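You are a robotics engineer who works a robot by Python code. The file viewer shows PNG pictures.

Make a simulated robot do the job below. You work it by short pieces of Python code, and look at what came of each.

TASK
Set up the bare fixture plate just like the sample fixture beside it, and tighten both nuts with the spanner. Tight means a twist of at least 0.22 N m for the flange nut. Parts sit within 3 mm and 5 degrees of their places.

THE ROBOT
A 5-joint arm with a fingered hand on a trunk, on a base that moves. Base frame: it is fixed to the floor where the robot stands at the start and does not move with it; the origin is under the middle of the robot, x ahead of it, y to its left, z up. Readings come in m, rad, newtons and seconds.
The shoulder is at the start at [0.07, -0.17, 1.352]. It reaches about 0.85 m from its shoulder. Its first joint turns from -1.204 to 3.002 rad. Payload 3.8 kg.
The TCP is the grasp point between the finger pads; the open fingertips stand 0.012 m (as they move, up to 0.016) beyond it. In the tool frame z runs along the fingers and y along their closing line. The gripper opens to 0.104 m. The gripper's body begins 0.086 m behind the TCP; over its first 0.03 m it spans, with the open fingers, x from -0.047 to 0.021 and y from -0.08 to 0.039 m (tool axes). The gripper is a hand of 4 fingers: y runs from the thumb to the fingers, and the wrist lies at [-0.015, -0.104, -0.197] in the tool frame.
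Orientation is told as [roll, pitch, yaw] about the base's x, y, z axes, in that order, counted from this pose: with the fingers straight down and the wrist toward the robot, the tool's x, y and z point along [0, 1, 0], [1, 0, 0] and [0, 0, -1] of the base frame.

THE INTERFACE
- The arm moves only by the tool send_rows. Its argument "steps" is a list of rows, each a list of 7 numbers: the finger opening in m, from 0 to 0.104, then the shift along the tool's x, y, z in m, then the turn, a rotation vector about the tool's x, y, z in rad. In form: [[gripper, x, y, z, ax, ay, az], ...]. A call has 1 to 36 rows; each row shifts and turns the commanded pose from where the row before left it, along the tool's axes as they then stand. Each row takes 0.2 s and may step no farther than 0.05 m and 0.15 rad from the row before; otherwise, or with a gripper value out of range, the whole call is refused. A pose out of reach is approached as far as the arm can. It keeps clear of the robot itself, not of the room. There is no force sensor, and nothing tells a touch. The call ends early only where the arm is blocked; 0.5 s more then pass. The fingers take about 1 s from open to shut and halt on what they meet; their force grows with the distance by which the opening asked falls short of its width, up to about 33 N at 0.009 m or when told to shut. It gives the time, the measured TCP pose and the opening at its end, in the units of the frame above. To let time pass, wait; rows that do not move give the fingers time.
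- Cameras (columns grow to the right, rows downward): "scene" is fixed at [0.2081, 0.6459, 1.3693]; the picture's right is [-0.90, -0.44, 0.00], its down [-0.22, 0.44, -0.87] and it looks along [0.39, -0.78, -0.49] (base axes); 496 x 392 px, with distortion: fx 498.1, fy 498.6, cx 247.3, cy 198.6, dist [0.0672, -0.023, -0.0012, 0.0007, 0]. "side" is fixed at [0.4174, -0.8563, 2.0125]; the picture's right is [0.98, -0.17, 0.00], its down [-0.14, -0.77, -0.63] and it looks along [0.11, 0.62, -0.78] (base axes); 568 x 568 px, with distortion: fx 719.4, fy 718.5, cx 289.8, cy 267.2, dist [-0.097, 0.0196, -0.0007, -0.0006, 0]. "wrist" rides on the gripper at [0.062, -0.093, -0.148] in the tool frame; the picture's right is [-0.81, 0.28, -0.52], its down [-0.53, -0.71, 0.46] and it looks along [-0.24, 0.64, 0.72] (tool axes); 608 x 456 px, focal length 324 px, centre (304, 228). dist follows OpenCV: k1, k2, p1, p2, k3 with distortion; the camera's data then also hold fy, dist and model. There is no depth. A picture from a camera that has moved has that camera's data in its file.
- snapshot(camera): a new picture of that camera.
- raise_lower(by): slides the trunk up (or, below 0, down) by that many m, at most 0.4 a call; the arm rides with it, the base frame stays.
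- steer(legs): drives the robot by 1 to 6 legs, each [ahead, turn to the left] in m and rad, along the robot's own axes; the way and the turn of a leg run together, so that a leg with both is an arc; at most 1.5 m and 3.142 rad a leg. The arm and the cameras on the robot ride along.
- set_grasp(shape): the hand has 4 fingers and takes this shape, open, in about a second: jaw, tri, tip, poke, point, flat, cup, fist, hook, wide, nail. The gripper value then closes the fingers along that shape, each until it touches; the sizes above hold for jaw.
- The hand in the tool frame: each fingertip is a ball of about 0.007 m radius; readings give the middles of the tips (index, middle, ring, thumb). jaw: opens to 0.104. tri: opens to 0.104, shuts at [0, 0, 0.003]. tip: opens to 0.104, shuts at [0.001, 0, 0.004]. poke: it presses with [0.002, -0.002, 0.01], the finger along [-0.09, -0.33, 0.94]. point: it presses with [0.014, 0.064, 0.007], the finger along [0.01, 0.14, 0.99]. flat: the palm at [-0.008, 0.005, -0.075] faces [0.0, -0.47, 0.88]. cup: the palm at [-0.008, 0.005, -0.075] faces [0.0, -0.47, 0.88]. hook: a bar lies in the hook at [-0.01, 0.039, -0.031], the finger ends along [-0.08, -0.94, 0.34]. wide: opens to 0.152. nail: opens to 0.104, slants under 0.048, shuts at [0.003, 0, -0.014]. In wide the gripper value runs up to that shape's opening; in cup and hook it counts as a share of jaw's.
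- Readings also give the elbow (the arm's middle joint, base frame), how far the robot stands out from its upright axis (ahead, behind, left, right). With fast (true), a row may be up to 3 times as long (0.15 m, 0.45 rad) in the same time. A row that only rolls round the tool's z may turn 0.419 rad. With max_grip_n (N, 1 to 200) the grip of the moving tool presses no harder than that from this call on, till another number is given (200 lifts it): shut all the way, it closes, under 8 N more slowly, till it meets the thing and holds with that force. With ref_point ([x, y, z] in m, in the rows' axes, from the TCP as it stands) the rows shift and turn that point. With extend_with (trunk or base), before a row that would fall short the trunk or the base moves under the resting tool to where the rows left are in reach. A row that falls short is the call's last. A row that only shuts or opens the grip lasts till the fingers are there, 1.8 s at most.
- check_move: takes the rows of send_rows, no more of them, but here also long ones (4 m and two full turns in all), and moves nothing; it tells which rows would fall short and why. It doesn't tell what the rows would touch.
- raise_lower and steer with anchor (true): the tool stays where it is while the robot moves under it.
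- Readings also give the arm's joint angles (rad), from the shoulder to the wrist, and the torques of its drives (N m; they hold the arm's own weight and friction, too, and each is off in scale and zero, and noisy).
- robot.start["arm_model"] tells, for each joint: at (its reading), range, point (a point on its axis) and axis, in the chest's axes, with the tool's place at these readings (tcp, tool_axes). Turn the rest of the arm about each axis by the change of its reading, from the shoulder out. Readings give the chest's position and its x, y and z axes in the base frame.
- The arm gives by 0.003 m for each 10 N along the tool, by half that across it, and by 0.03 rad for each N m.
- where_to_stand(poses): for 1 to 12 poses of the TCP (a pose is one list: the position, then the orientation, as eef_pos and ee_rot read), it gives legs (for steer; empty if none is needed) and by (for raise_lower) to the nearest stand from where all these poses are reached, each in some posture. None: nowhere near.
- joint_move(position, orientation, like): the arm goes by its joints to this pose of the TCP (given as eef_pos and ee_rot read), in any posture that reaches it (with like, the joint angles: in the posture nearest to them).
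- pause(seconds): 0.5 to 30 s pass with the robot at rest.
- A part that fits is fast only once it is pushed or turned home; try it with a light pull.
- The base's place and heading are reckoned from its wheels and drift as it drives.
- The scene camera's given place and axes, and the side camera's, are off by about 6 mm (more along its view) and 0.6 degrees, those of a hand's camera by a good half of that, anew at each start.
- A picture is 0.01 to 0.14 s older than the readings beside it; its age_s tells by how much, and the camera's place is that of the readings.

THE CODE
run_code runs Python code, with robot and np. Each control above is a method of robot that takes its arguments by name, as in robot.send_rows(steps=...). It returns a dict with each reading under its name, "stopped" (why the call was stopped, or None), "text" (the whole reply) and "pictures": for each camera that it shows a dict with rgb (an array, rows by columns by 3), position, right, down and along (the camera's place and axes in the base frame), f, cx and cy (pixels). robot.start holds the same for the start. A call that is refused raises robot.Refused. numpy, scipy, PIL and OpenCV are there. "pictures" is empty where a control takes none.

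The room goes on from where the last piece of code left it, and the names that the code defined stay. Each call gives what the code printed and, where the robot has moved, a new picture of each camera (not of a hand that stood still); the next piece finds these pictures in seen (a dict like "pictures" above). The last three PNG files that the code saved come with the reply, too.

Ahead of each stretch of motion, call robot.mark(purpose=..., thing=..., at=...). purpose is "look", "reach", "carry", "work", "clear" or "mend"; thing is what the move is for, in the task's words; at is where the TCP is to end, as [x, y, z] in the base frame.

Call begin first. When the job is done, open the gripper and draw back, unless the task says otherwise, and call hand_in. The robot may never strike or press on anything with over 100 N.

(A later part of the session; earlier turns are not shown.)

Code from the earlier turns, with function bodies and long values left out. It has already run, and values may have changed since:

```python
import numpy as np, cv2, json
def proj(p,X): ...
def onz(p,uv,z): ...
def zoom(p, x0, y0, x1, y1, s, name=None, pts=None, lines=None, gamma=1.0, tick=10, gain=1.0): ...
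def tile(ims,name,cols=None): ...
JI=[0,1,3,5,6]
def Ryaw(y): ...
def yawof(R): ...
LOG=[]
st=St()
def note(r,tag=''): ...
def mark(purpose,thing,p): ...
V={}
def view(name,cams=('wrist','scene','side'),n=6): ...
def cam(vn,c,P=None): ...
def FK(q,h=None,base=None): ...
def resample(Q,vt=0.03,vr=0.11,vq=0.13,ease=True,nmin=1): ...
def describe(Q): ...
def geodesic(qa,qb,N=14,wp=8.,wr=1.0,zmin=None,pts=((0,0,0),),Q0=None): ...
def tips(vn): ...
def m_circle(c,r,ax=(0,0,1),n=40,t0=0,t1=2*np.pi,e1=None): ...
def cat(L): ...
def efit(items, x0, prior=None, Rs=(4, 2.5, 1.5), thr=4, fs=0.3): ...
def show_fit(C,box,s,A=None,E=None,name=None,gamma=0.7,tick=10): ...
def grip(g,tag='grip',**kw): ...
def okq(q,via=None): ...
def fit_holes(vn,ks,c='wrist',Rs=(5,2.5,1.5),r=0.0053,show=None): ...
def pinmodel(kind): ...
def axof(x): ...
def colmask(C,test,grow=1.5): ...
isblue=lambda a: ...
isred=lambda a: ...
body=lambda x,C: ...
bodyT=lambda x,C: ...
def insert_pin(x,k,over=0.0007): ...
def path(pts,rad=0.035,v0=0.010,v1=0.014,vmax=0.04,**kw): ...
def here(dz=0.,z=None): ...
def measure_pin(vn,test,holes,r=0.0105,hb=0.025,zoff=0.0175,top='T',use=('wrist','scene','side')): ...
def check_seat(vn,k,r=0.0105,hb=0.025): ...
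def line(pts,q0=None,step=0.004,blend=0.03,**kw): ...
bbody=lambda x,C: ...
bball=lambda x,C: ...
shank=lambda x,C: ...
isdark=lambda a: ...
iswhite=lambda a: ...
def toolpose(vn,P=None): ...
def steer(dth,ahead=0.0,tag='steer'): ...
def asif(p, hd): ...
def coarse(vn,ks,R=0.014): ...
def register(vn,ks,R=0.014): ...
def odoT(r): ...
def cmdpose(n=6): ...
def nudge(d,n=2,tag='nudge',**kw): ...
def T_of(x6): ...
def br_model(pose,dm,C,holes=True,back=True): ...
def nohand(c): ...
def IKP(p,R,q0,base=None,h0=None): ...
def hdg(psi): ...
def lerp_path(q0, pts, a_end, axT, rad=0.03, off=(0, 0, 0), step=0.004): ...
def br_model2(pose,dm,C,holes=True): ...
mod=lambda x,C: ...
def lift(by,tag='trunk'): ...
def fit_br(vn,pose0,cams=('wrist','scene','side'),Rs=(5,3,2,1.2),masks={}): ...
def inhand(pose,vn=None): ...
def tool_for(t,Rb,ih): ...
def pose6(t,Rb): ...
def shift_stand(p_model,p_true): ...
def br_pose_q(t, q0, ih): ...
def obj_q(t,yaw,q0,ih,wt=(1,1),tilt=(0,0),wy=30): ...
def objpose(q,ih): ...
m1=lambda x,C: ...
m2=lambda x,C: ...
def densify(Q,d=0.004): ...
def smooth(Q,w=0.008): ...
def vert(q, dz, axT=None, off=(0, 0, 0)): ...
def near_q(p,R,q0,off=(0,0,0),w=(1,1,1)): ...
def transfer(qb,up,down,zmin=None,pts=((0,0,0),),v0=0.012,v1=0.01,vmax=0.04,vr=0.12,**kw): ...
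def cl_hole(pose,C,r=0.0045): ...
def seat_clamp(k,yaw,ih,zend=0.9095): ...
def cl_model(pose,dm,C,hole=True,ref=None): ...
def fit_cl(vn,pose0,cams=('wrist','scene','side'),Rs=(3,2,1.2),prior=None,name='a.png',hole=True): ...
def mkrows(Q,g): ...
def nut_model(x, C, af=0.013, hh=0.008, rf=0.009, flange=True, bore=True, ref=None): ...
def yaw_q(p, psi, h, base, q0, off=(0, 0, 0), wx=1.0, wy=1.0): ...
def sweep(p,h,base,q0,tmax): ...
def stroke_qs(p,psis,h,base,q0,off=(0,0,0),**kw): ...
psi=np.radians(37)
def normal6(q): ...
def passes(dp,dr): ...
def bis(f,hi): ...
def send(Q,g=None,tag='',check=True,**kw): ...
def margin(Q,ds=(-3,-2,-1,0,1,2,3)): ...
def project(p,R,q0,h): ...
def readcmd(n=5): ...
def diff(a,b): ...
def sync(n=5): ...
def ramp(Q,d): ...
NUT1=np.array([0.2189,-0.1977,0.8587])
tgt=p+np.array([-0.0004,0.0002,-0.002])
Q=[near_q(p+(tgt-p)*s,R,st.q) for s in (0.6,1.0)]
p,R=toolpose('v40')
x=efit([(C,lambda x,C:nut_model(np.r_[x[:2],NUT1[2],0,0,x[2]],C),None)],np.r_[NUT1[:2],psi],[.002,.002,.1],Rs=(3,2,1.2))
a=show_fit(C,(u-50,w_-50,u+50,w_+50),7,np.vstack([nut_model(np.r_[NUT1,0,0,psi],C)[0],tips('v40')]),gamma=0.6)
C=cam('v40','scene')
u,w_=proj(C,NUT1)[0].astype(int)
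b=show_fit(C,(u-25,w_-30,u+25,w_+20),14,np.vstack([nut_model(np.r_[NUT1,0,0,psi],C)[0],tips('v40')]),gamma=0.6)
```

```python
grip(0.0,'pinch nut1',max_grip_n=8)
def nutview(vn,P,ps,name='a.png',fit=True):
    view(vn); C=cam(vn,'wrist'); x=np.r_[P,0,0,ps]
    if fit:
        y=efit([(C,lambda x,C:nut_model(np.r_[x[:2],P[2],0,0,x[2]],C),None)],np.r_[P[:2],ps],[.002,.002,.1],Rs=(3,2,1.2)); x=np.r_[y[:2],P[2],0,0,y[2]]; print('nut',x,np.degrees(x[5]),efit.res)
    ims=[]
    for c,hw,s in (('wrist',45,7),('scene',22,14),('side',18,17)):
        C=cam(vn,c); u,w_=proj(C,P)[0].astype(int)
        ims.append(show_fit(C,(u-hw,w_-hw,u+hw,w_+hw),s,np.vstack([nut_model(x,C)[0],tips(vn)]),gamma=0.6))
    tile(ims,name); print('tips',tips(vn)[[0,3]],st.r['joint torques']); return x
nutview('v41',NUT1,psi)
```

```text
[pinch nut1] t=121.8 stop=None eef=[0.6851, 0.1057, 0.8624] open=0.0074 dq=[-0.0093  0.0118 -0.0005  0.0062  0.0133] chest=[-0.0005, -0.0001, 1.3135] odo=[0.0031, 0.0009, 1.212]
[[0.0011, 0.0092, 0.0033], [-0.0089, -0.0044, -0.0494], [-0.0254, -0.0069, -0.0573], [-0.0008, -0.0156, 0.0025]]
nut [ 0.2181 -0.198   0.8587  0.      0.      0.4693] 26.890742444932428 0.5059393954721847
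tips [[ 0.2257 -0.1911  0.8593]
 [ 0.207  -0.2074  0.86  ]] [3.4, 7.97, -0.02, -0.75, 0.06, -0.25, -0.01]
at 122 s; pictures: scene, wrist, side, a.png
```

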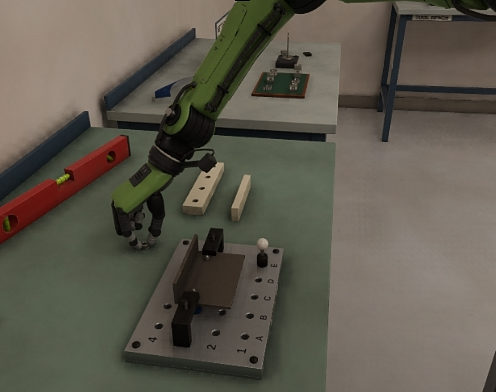

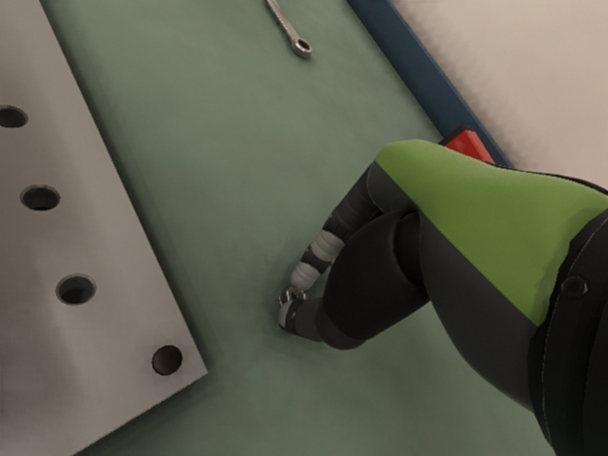

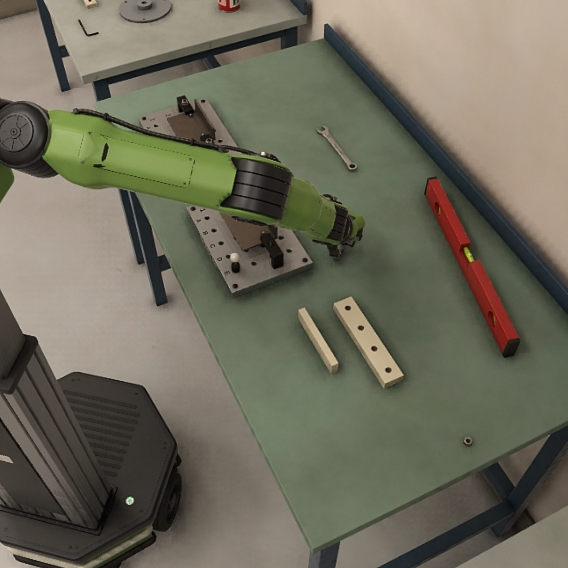

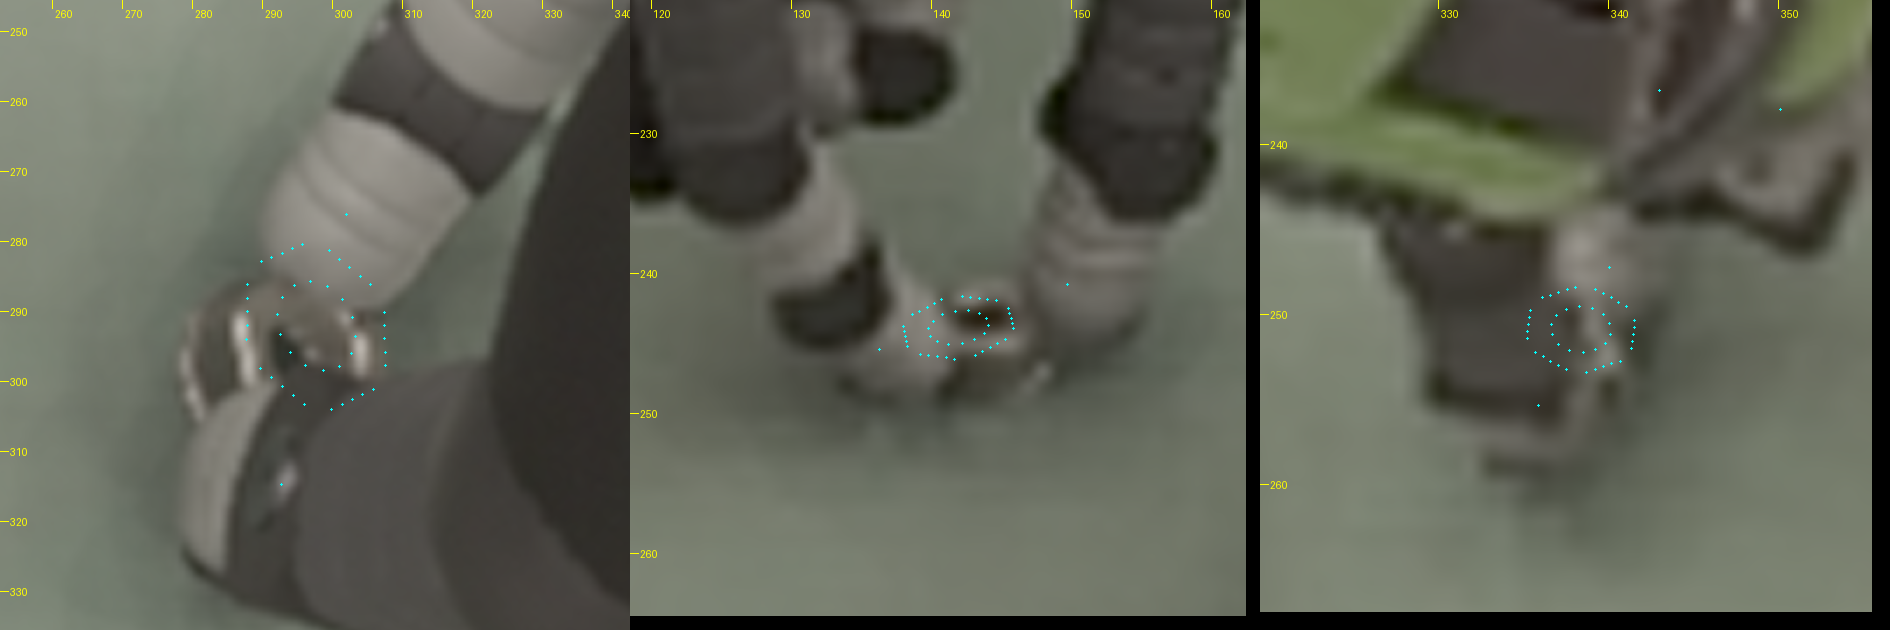

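```python
mark('carry','flange nut',np.array([0.08,0,0.928]))
lift(0.018)
print(st.r['fingertips'])
p,R=FK(np.array(st.r['joint angles'])[JI]); tp=p+np.array(st.r['fingertips'])@R.T; mid=(tp[0]+tp[3])/2
nutview('v42',mid-[0,0,0.001],psi,fit=False)
```

```text
[trunk] t=122.7 stop=None eef=[0.6864, 0.1049, 0.8774] open=0.0041 dq=[-0.0023  0.0018 -0.0005  0.0052  0.0013] chest=[0.0012, -0.0006, 1.3313] odo=[0.0031, 0.001, 1.212]
[-0.782, 0.158]
sync: reported-projected [ 0.5 -0.2 -0.6  0.2  0.2  0.1] projected-read [-0.3  1.3 -1.2 -3.8 -1.9 -3.4]
[[0.0015, 0.0031, 0.0025], [-0.0087, -0.0023, -0.0569], [-0.0248, -0.0061, -0.0636], [-0.0007, -0.0092, 0.0014]]
tips [[ 0.2203 -0.1948  0.877 ]
 [ 0.2117 -0.204   0.8779]] [4.25, 10.37, 0.25, -1.57, 0.09, 0.01, 0.08]
at 123 s; pictures: scene, wrist, side, a.png
```

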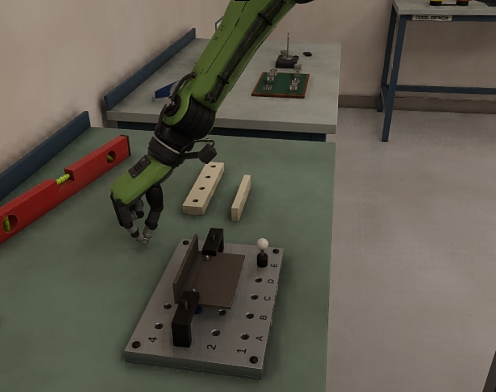

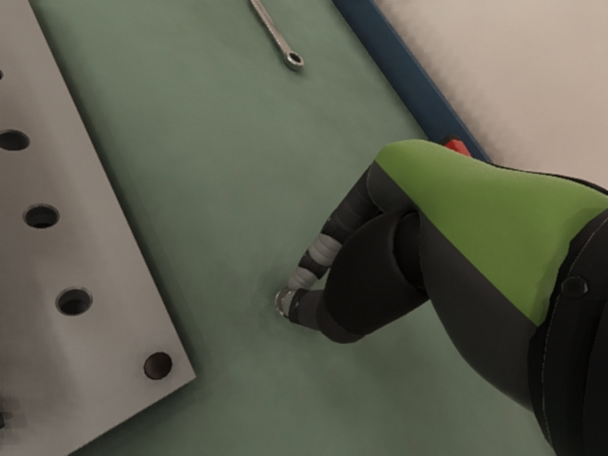

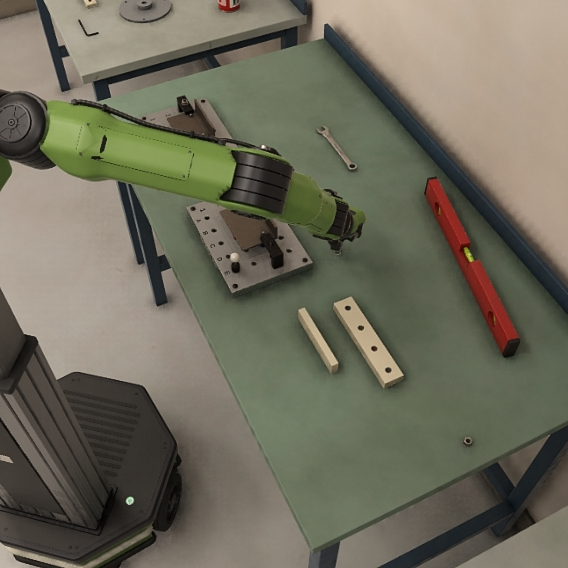

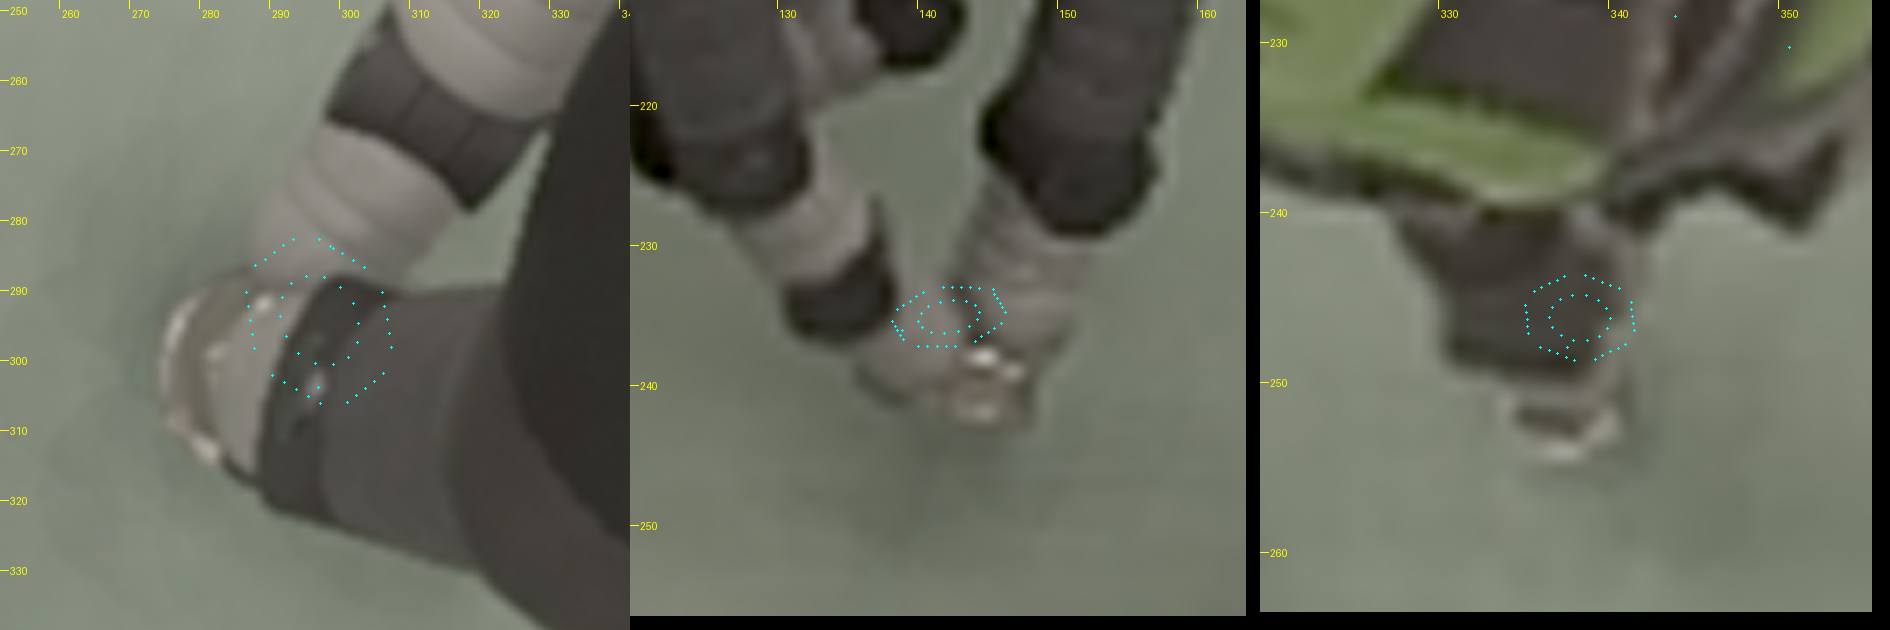

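```python
view('v42',n=16)
ims=[]
for vn in ('v40','v41','v42'):
    ims.append(zoom(cam(vn,'wrist'),262,262,322,332,8,gamma=0.6))
for vn in ('v40','v41','v42'):
    ims.append(zoom(cam(vn,'scene'),126,220,160,258,14,gamma=0.6))
tile(ims,'a.png',3)
ims=[zoom(cam(vn,'side'),320,235,355,268,16,gamma=0.6) for vn in ('v37','v41','v42')]
tile(ims,'b.png')
for z in (0.851,0.8587,0.862,0.867):
    print(z,[proj(cam('v42',c),[0.216,-0.1995,z])[0].round(1) for c in ('wrist','scene','side')])
```

```text
0.851 [array([276.3, 307.3]), array([143.9, 247.1]), array([337.6, 254. ])]
0.8587 [array([282.2, 303.6]), array([143.4, 243.5]), array([337.9, 251.7])]
0.862 [array([284.9, 302. ]), array([143.2, 242. ]), array([337.9, 250.7])]
0.867 [array([289. , 299.5]), array([142.9, 239.6]), array([338.1, 249.2])]
at 123 s; pictures: a.png, b.png
```

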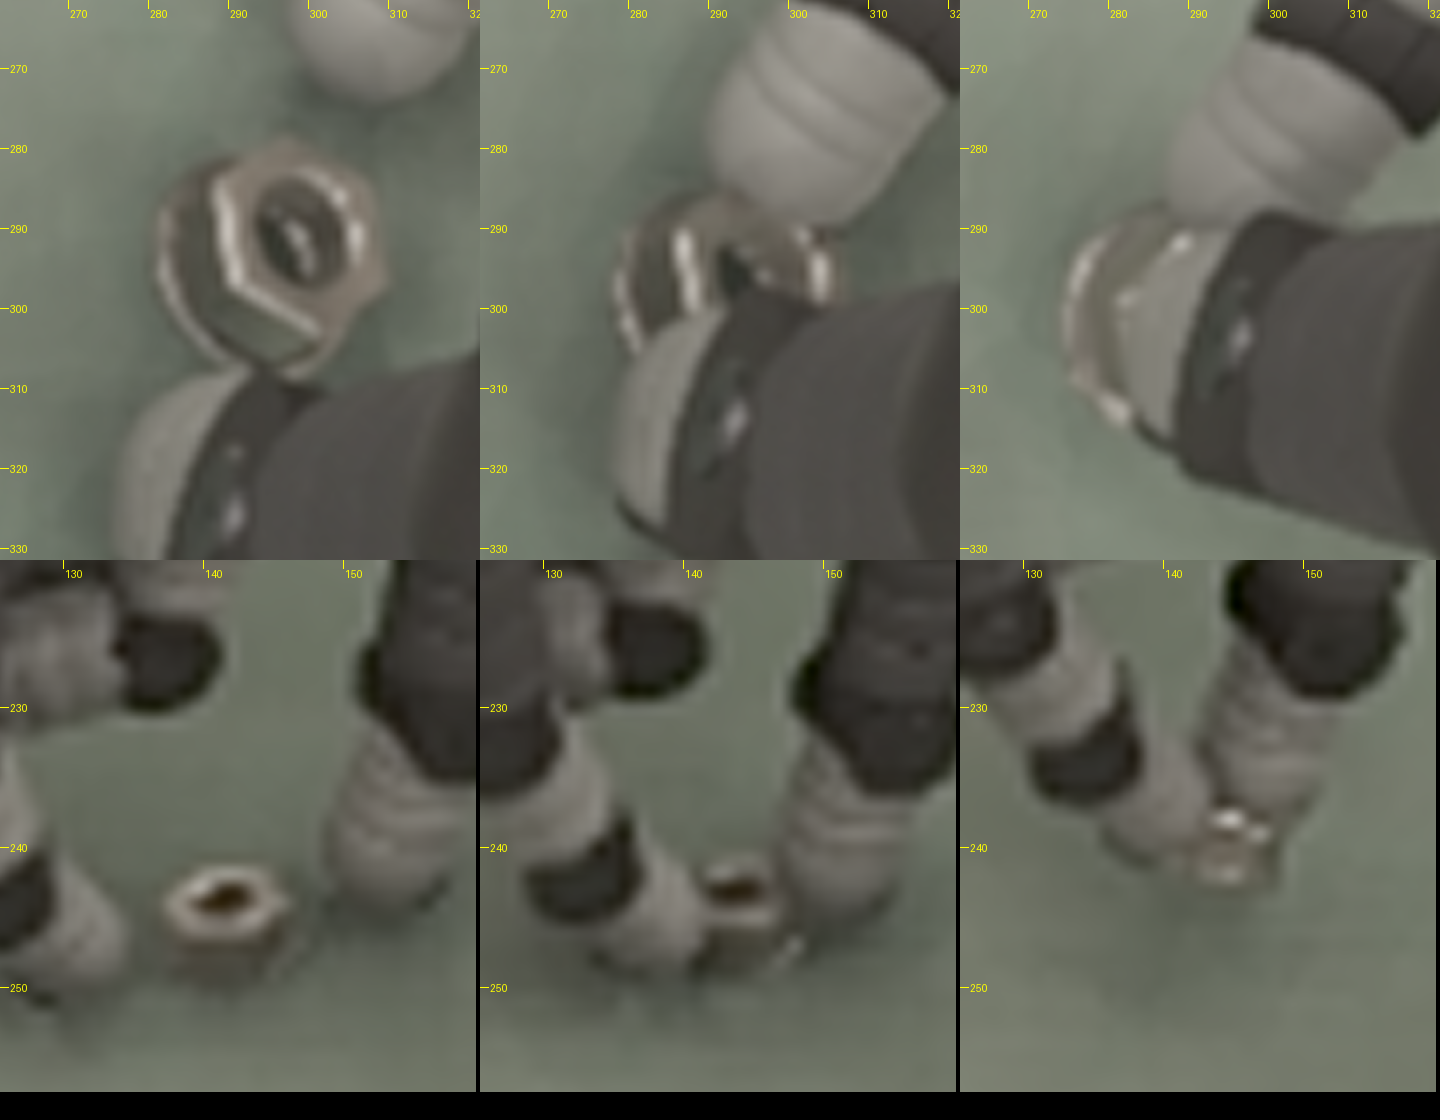

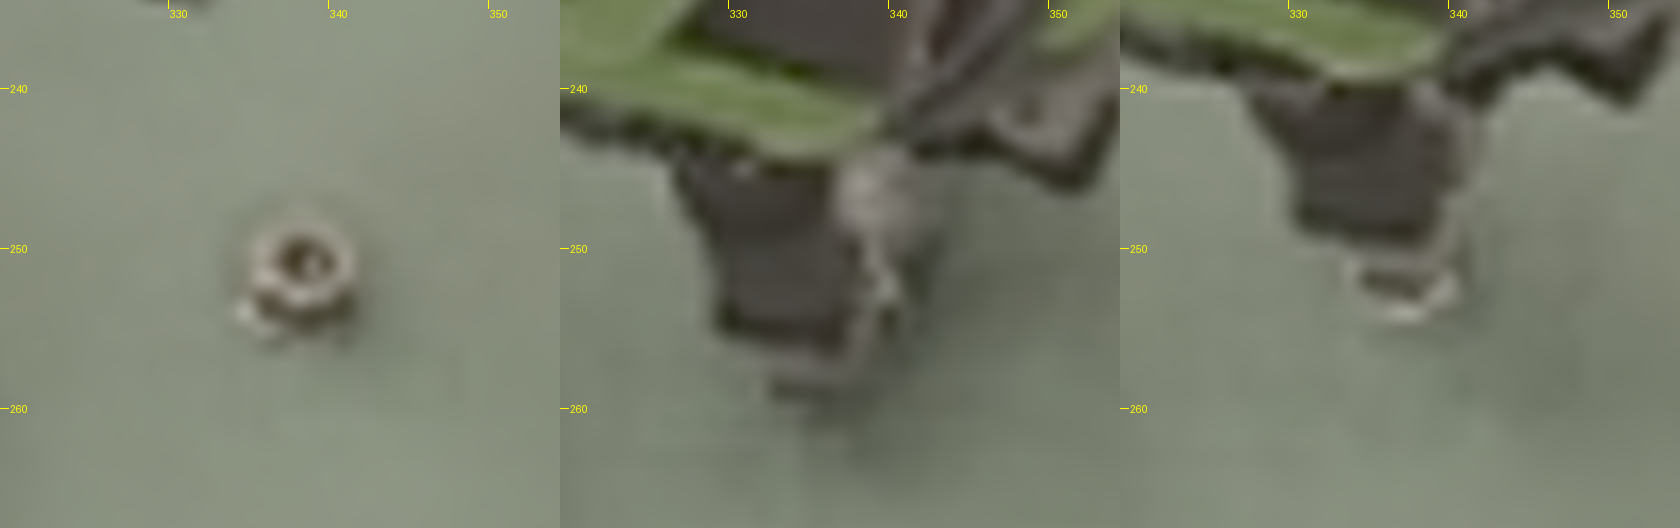

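```python
# flange geometry from the views on the bench
def fl_model(x,C,ref,rf,zf,arc=(-1.1,1.1),n=24):
    t,R=T_of(x); t0,R0_=T_of(ref); d=R0_.T@(C['position']-t0); a0=np.arctan2(d[1],d[0])
    A,T=m_circle([0,0,-zf],rf,(0,0,1),n,a0+arc[0],a0+arc[1],np.array([1.,0,0])); return t+A@R.T,T@R.T
ims=[]
for vn in ('v37','v38','v39','v40'):
    C=cam(vn,'wrist')
    y=efit([(C,lambda x,C:nut_model(np.r_[x[:2],NUT1[2],0,0,x[2]],C,af=x[3]),None)],np.r_[NUT1[:2],psi,0.013],[.002,.002,.1,.001],Rs=(3,2,1.2)); xx=np.r_[y[:2],NUT1[2],0,0,y[2]]
    f=efit([(C,lambda x,C:fl_model(xx,C,xx,x[0],x[1],arc=(-1.5,1.3)),None)],[0.0087,0.0077],[.001,.002],Rs=(2,1.2),thr=2)
    print(vn,y,f,efit.res,efit.n)
    u,w_=proj(C,xx[:3])[0].astype(int)
    ims.append(show_fit(C,(u-24,w_-20,u+18,w_+22),11,np.vstack([nut_model(xx,C,af=y[3])[0],fl_model(xx,C,xx,*f,arc=(-1.5,1.3))[0]]),gamma=0.6))
tile(ims,'a.png',2)
```

```text
v37 [ 0.219  -0.1975  0.642   0.0133] [0.0088 0.0056] 0.1663512904603328 26
v38 [ 0.2185 -0.1977  0.6124  0.0131] [0.009 0.005] 0.11157682719626495 26
v39 [ 0.2187 -0.1978  0.6536  0.0132] [0.0084 0.0064] 0.3042385588190121 26
v40 [ 0.2193 -0.1978  0.637   0.0131] [0.0084 0.006 ] 0.2519076909873854 26
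at 123 s; pictures: a.png
```

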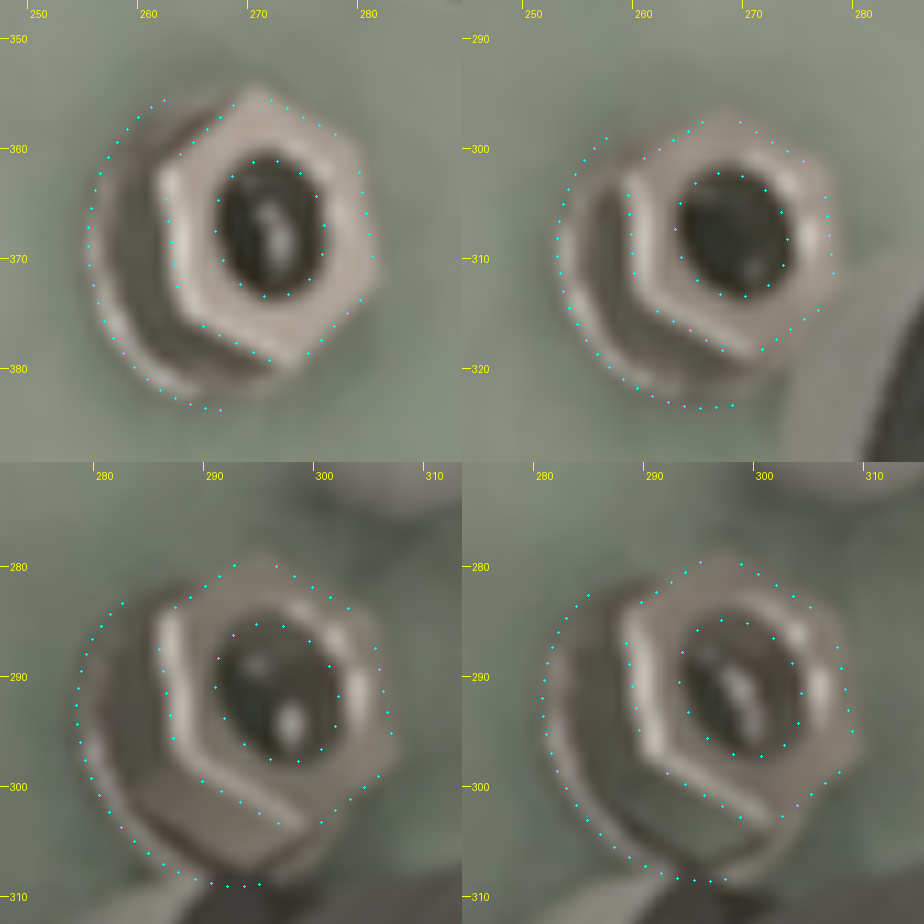

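```python
RF,ZF=0.0084,0.0064
def nut_draw(x,C):
    t,R=T_of(x); L=[nut_model(x,C,bore=False)]
    for z in (ZF,0.008):
        A,T=m_circle([0,0,-z],RF,n=36); L.append((t+A@R.T,T))
    return cat(L)[0]
def nut_show(vn,x,name='a.png'):
    ims=[]
    for c,hw,s in (('wrist',26,12),('scene',13,24),('side',13,24)):
        if c not in V[vn]: continue
        C=cam(vn,c); u,w_=proj(C,x[:3])[0].astype(int); box=(u-hw,w_-hw,u+hw,w_+hw)
        ims.append(show_fit(C,box,s,nut_draw(x,C),gamma=0.6))
    tile(ims,name)
vn='v42'; C=cam(vn,'wrist'); p,R=toolpose(vn); tp=tips(vn); mid=(tp[0]+tp[3])/2; print(R.T@(mid-p))
for dz in (0.004,0.005,0.006,0.007):
    x0=np.r_[mid-[0,0,dz],0,0,psi]
    y=efit([(C,lambda x,C:fl_model(np.r_[x[:2],x0[2:]],C,x0,RF,ZF,arc=(-1.4,0.75)),None)],x0[:2],[.003,.003],Rs=(3,2,1.2),thr=2)
    xx=np.r_[y,x0[2:]]; print(dz,xx,R.T@(xx[:3]-p),efit.res)
    if dz==0.005: xs=xx
nut_show(vn,xs)
```

```text
[ 0.0004 -0.0031  0.002 ]
0.004 [ 0.2152 -0.2     0.8734  0.      0.      0.6458] [ 0.0004 -0.004   0.0059] 0.2645715700334942
0.005 [ 0.2158 -0.1998  0.8724  0.      0.      0.6458] [ 0.0002 -0.0035  0.0069] 0.28693273041893114
0.006 [ 0.2164 -0.1998  0.8714  0.      0.      0.6458] [-0.0001 -0.003   0.008 ] 0.2483667374583211
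0.007 [ 0.2171 -0.1998  0.8704  0.      0.      0.6458] [-0.0005 -0.0025  0.009 ] 0.2253184460176414
at 123 s; pictures: a.png
```

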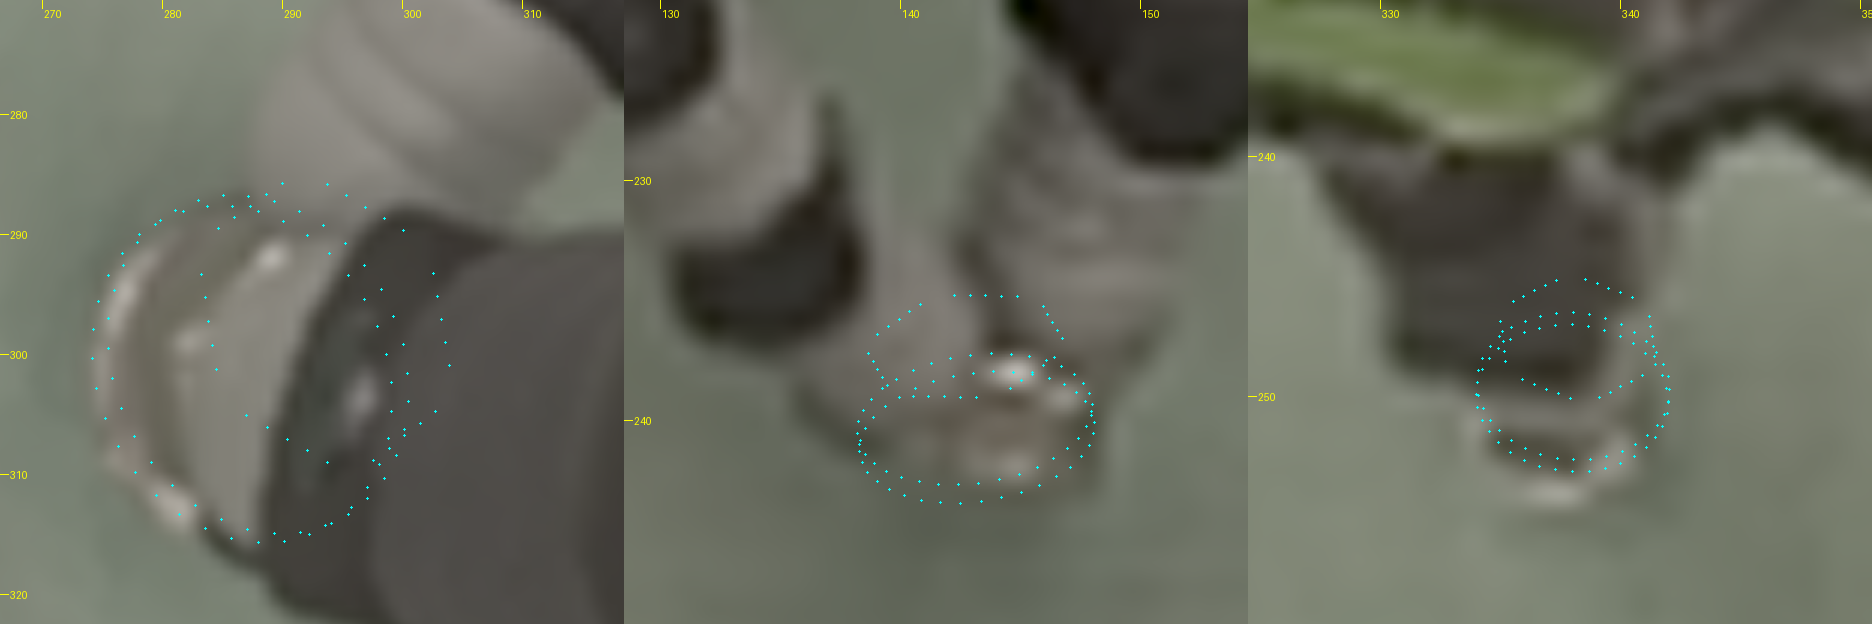

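```python
mark('mend','flange nut',np.array([0.216,-0.2,0.867]))
lift(-0.011)
print(st.r['fingertips'])
p,R=FK(np.array(st.r['joint angles'])[JI]); tp=p+np.array(st.r['fingertips'])@R.T; mid=(tp[0]+tp[3])/2; print(p,mid)
view('v43')
nut_show('v43',np.r_[xs[:2],0.8587,0,0,psi])
```

```text
[trunk] t=123.4 stop=None eef=[0.6863, 0.1062, 0.8686] open=0.0053 dq=[-0.0051  0.0107 -0.0083  0.0144  0.0124] chest=[-0.0016, -0.0003, 1.3181] odo=[0.0031, 0.0009, 1.21]
[-0.771, 0.169]
sync: reported-projected [ 0.5 -0.2 -0.6  0.2  0.2  0.1] projected-read [-0.9 -0.9 -0.7 -4.4 -1.5 -2.3]
[[0.0022, 0.0024, 0.0023], [-0.0091, -0.0025, -0.0581], [-0.0249, -0.0046, -0.0652], [-0.0007, -0.0092, 0.0014]]
[ 0.2192 -0.197   0.8671] [ 0.216  -0.1985  0.8652]
at 123 s; pictures: scene, wrist, side, a.png
```

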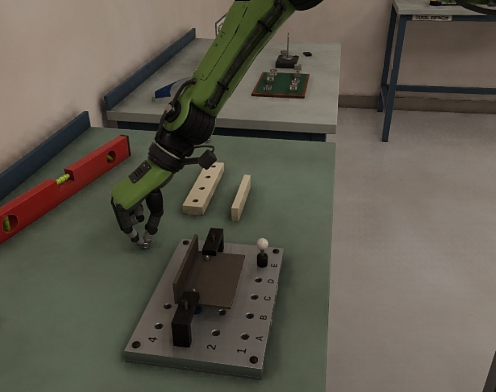

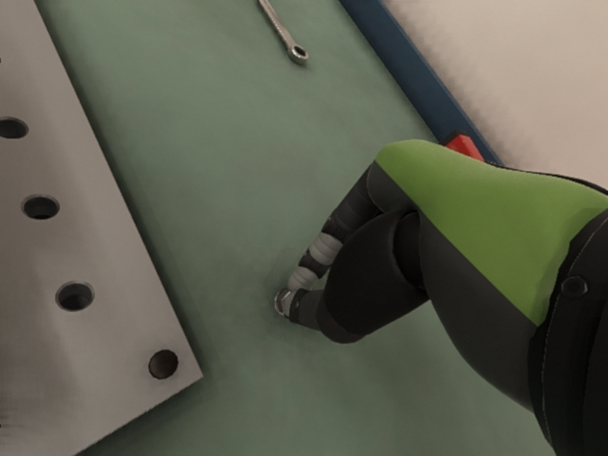

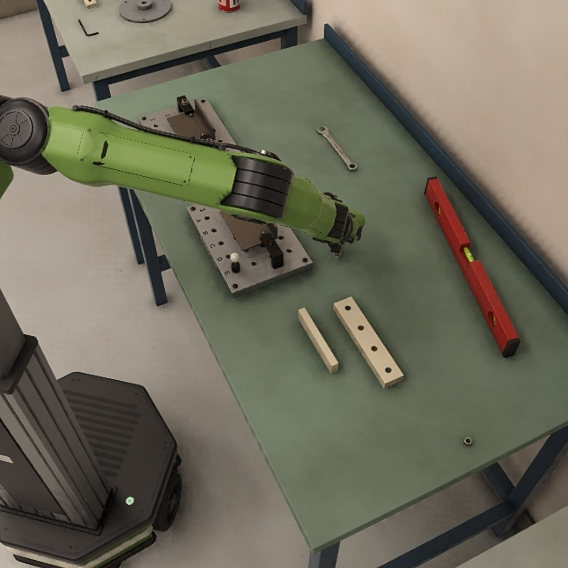

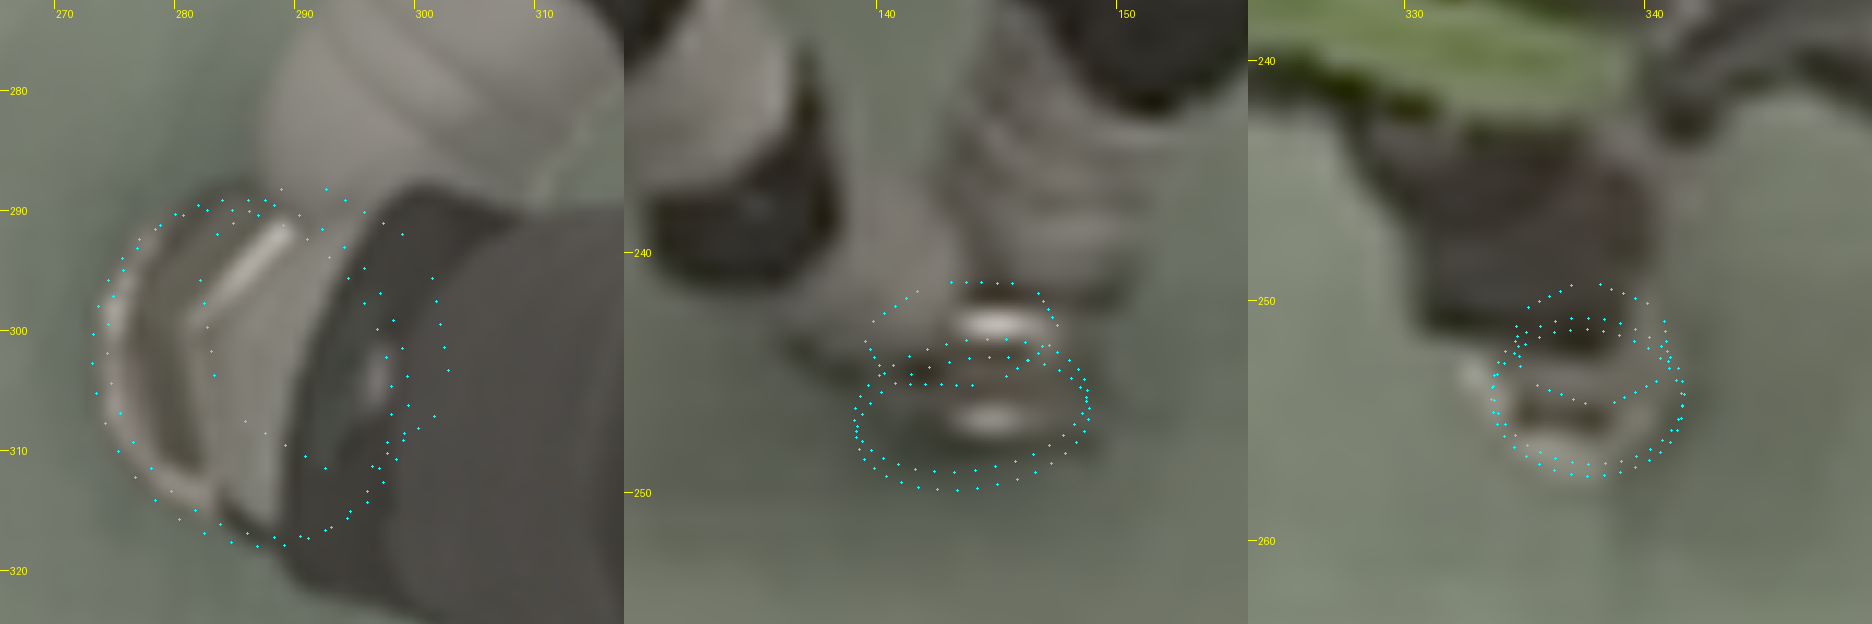

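```python
r=robot.set_grasp(shape='nail'); st.g=0.104; note(r,'nail'); print(r['fingertips'])
x=nutview('v44',np.r_[xs[:2],0.8587],psi)
print(robot.check_move(steps=[[0.027,0,0,0,0,0,0]])['text'])
```

```text
[nail] t=124.3 stop=None eef=[0.6872, 0.1038, 0.8652] open=0.0914 dq=[-0.0028  0.0025  0.0019  0.004   0.0015] chest=[0.0009, 0.0002, 1.3185] odo=[0.0031, 0.0009, 1.212]
[[0.0001, 0.0556, 0.0028], [-0.0094, -0.0039, -0.0481], [-0.0248, -0.0061, -0.0569], [0.0002, -0.0548, 0.0031]]
nut [ 0.2134 -0.1998  0.8587  0.      0.      0.7352] 42.12204602062455 0.41852665835291103
tips [[ 0.2623 -0.1638  0.864 ]
 [ 0.174  -0.2301  0.8624]] [4.14, 9.55, 0.05, -1.39, 0.1, -0.01, 0.02]
every row is in reach
fingertips at the last pose, as now bent (base frame): [[0.721, 0.153, 0.866], [0.691, 0.097, 0.914], [0.702, 0.085, 0.922], [0.652, 0.058, 0.864]]
at 126 s; pictures: scene, wrist, side, a.png
```

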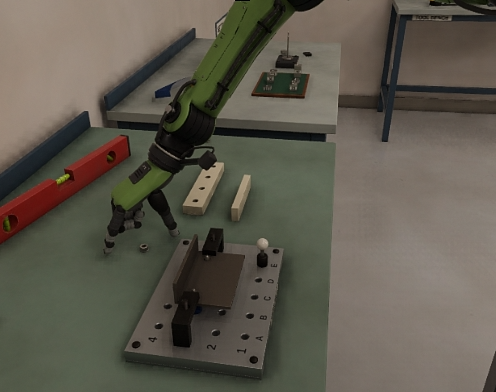

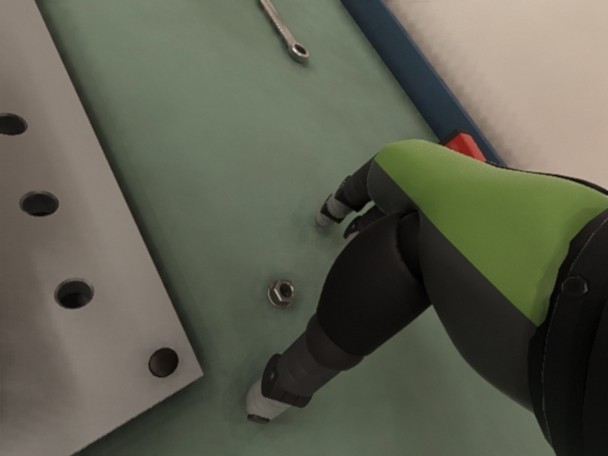

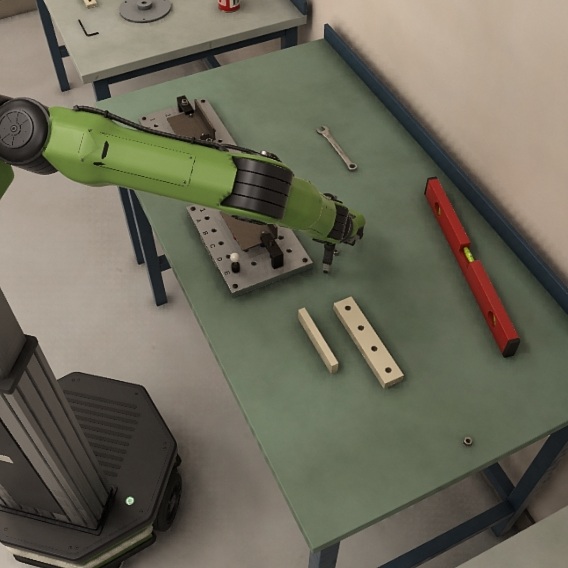

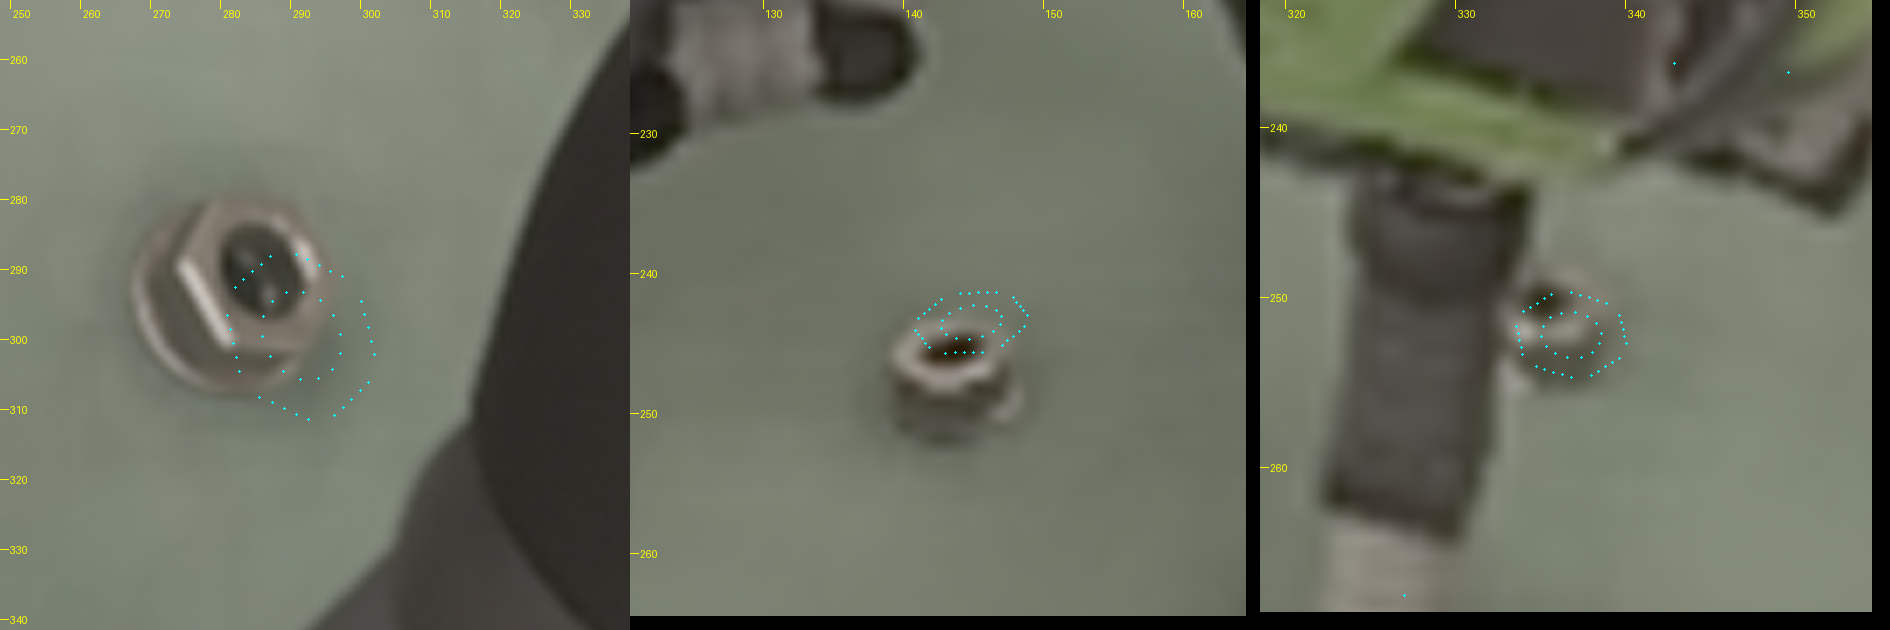

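```python
def find_nut(vn,c,uv,z=0.8587,show=None):
    C=cam(vn,c); P=onz(C,[uv],z)[0]; best=None
    for a in np.radians(np.arange(0,60,10)):
        y=efit([(C,lambda x,C:nut_model(np.r_[x[:2],z,0,0,x[2]],C),None)],np.r_[P[:2],a],[.002,.002,.3],Rs=(2.5,1.5,1.2))
        if best is None or efit.res<best[0]: best=(efit.res,y)
    return np.r_[best[1][:2],z,0,0,best[1][2]],best[0]
view('v44')
x,res=find_nut('v44','wrist',(285.5,290.5)); print(x,np.degrees(x[5]),res)
print(onz(cam('v44','scene'),[(143.3,245.5)],0.8587),onz(cam('v44','side'),[(335.4,250.3)],0.8587))
nut_show('v44',x)
print(fit_holes('v44',['E4','D4','C4']))
print(toolpose('v44')[0],FK(st.q)[0])
```

```text
[ 0.2124 -0.1934  0.8587  0.      0.      1.0751] 61.59686157542172 0.2562340552968603
[[ 0.2141 -0.1937  0.8587]] [[ 0.2132 -0.1939  0.8587]]
{'E4': (array([-0.12, -0.47]), np.float64(5.42), np.float64(0.29), np.True_), 'D4': (array([0.  , 0.26]), np.float64(6.06), np.float64(0.08), np.False_)}
[ 0.2179 -0.1973  0.8661] [ 0.2194 -0.1983  0.8663]
at 129 s; pictures: a.png
```

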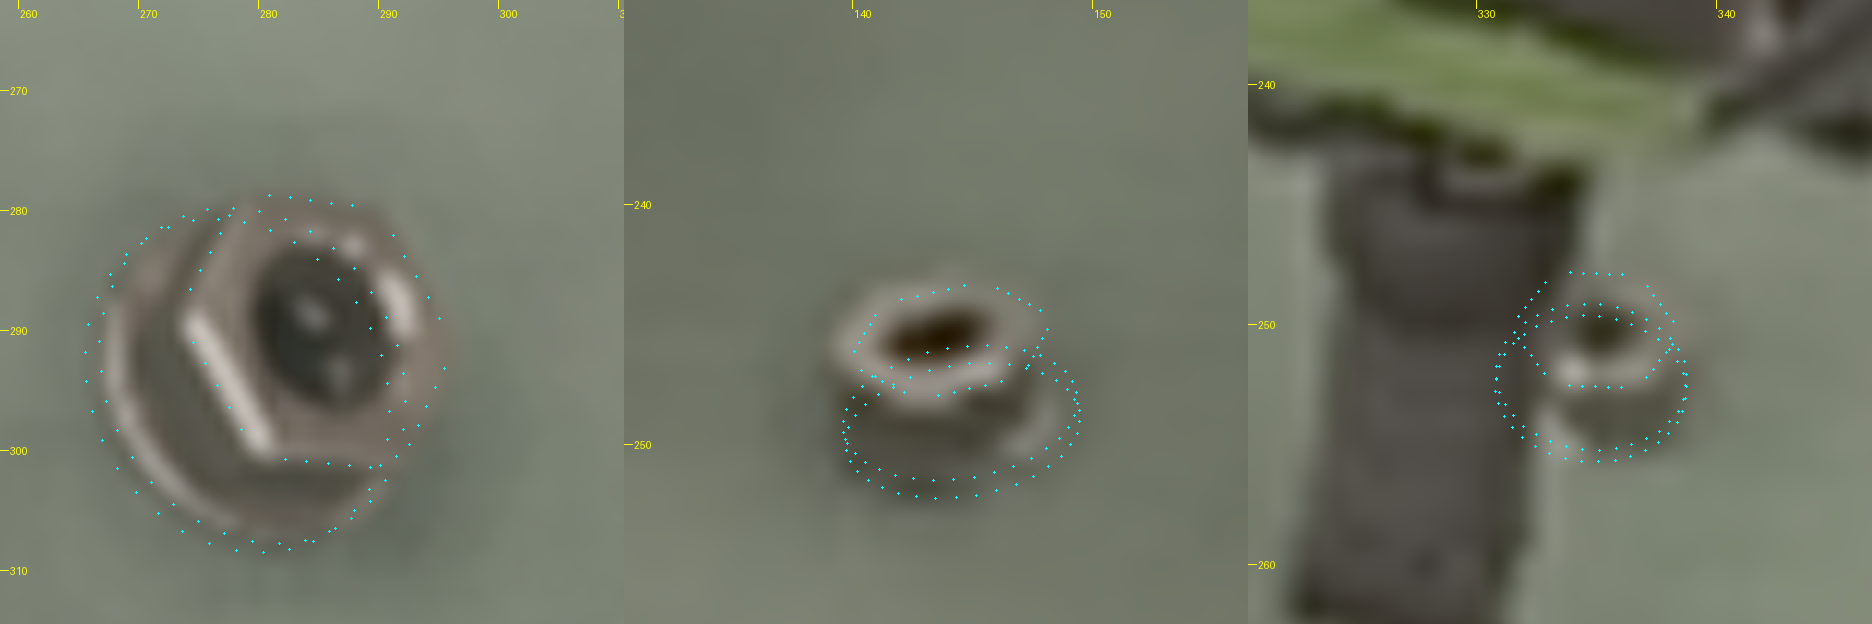

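```python
NUT1=np.array([0.2130,-0.1936,0.8587]); psi=np.radians(61.6)
print(st.q,st.h,FK(st.q)[0])
for yw in (61.6,50,37,15,1.6):
    for z in (0.866,0.848):
        try:
            q,h=IKP(np.r_[NUT1[:2],z],Ryaw(np.radians(yw)),st.q); print(yw,z,q.round(2),round(h,4),np.linalg.norm(normal6(q)[:3]).round(1))
        except AssertionError as e: print(yw,z,'no',e)
    q,t,e,ev=yaw_q(np.r_[NUT1[:2],0.866],np.radians(yw),st.h,st.base,st.q); print('   at present trunk: tilt',np.degrees(t).round(1),np.degrees(ev).round(1),e,q.round(2))
```

```text
[-0.9172  1.5075  1.3771  0.026   1.7125] 1.3181 [ 0.2194 -0.1983  0.8663]
61.6 0.866 [-0.93  1.56  1.23  0.44  1.43] 1.2951 7.8
61.6 0.848 [-0.93  1.56  1.23  0.44  1.43] 1.2771 7.8
   at present trunk: tilt 9.4 [ 4.9  8.  -0. ] 1.9061559085394536e-05 [-0.83  1.41  1.3   0.28  1.2 ]
50 0.866 [-0.92  1.53  1.31  0.24  1.56] 1.3096 10.0
50 0.848 [-0.92  1.53  1.31  0.24  1.56] 1.2916 10.0
   at present trunk: tilt 4.0 [ 2.8  2.9 -0. ] 8.928360144692192e-06 [-0.87  1.46  1.34  0.17  1.45]
37 0.866 [-0.93  1.52  1.4   0.02  1.73] 1.3192 14.3
37 0.848 [-0.93  1.52  1.4   0.02  1.73] 1.3012 14.3
   at present trunk: tilt 0.8 [-0.7 -0.5  0. ] 2.5167504282410236e-06 [-0.95  1.54  1.39  0.03  1.75]
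15 0.866 [-1.05  1.64  1.53 -0.33  2.18] 1.3213 33.2
15 0.848 [-1.05  1.64  1.53 -0.33  2.18] 1.3033 33.2
   at present trunk: tilt 1.6 [-1.1  1.1 -0.1] 0.0084248060418379 [-1.    1.58  1.56 -0.36  2.11]
1.6 0.866 no (np.float64(0.009318562553389287), array([-1.1519,  1.7275,  1.5864, -0.494 ,  2.4901,  1.3229]))
1.6 0.848 no (np.float64(0.009318562553389342), array([-1.1519,  1.7275,  1.5864, -0.494 ,  2.4901,  1.3049]))
   at present trunk: tilt 4.1 [ 3.9 -1.4  0. ] 6.058338333038124e-06 [-1.13  1.71  1.62 -0.57  2.48]
at 129 s; pictures: none, as the robot has not moved
```

```python
Rg=Ryaw(psi); pg=np.r_[NUT1[:2],0.866]-Rg@np.array([0.002,0,0])
qg,hg=IKP(pg,Rg,st.q); print(qg,hg,FK(qg)[0])
G=geodesic(st.q,qg,N=8); Q=resample(G,vt=0.008,vr=0.09,vq=0.1); describe(Q); margin(Q)
mark('reach','flange nut',np.r_[NUT1[:2],0.85])
g=np.linspace(0.104,0.027,len(Q)+1)[1:]; g=np.clip(np.linspace(0.104,0.027,len(Q)-1).tolist()[1:]+[0.027,0.027],0,0.104)
send(Q,g,tag='over nut1',max_grip_n=20)
print(st.r['fingertips'])
x=nutview('v45',NUT1,psi)
```

```text
[-0.9316  1.5671  1.223   0.4499  1.4305] 1.2937083440040271 [ 0.2148 -0.1946  0.8904]
[-0.92  1.51  1.37  0.06  1.69] [ 0.219 -0.198  0.868] yaw 38 tilt 0.8
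[-0.92  1.52  1.34  0.13  1.65] [ 0.219 -0.197  0.871] yaw 42 tilt 0.5
[-0.92  1.53  1.31  0.21  1.59] [ 0.218 -0.196  0.875] yaw 47 tilt 0.3
[-0.93  1.54  1.28  0.29  1.54] [ 0.217 -0.195  0.88 ] yaw 52 tilt 0.2
[-0.93  1.56  1.25  0.37  1.49] [ 0.216 -0.195  0.885] yaw 57 tilt 0.1
[-0.93  1.56  1.23  0.43  1.44] [ 0.215 -0.195  0.889] yaw 60 tilt 0.0
[-0.93  1.57  1.22  0.45  1.43] [ 0.215 -0.195  0.89 ] yaw 62 tilt 0.0
margin  -3:ok -2:ok -1:ok 0:ok 1:ok 2:ok 3:ok
[over nut1] t=133.7 stop=None eef=[0.6808, 0.1075, 0.89] open=0.0259 dq=[ 0.0016 -0.0051  0.006  -0.0119 -0.0065] chest=[0.0013, 0.0, 1.3197] odo=[0.0031, 0.0009, 1.212]
   reached-planned mm [-0.5 -0.3 -0.1]
[[0.0029, 0.0153, -0.0164], [-0.009, -0.0037, -0.0493], [-0.0253, -0.0072, -0.0569], [0.0027, -0.0194, -0.0165]]
nut [ 0.2134 -0.194   0.8587  0.      0.      1.0683] 61.210587982114816 0.14826671333184627
tips [[ 0.2189 -0.18    0.9067]
 [ 0.2025 -0.2106  0.9068]] [3.66, 10.49, 0.16, -1.68, 0.08, 0.08, 0.1]
at 134 s; pictures: scene, wrist, side, a.png
```

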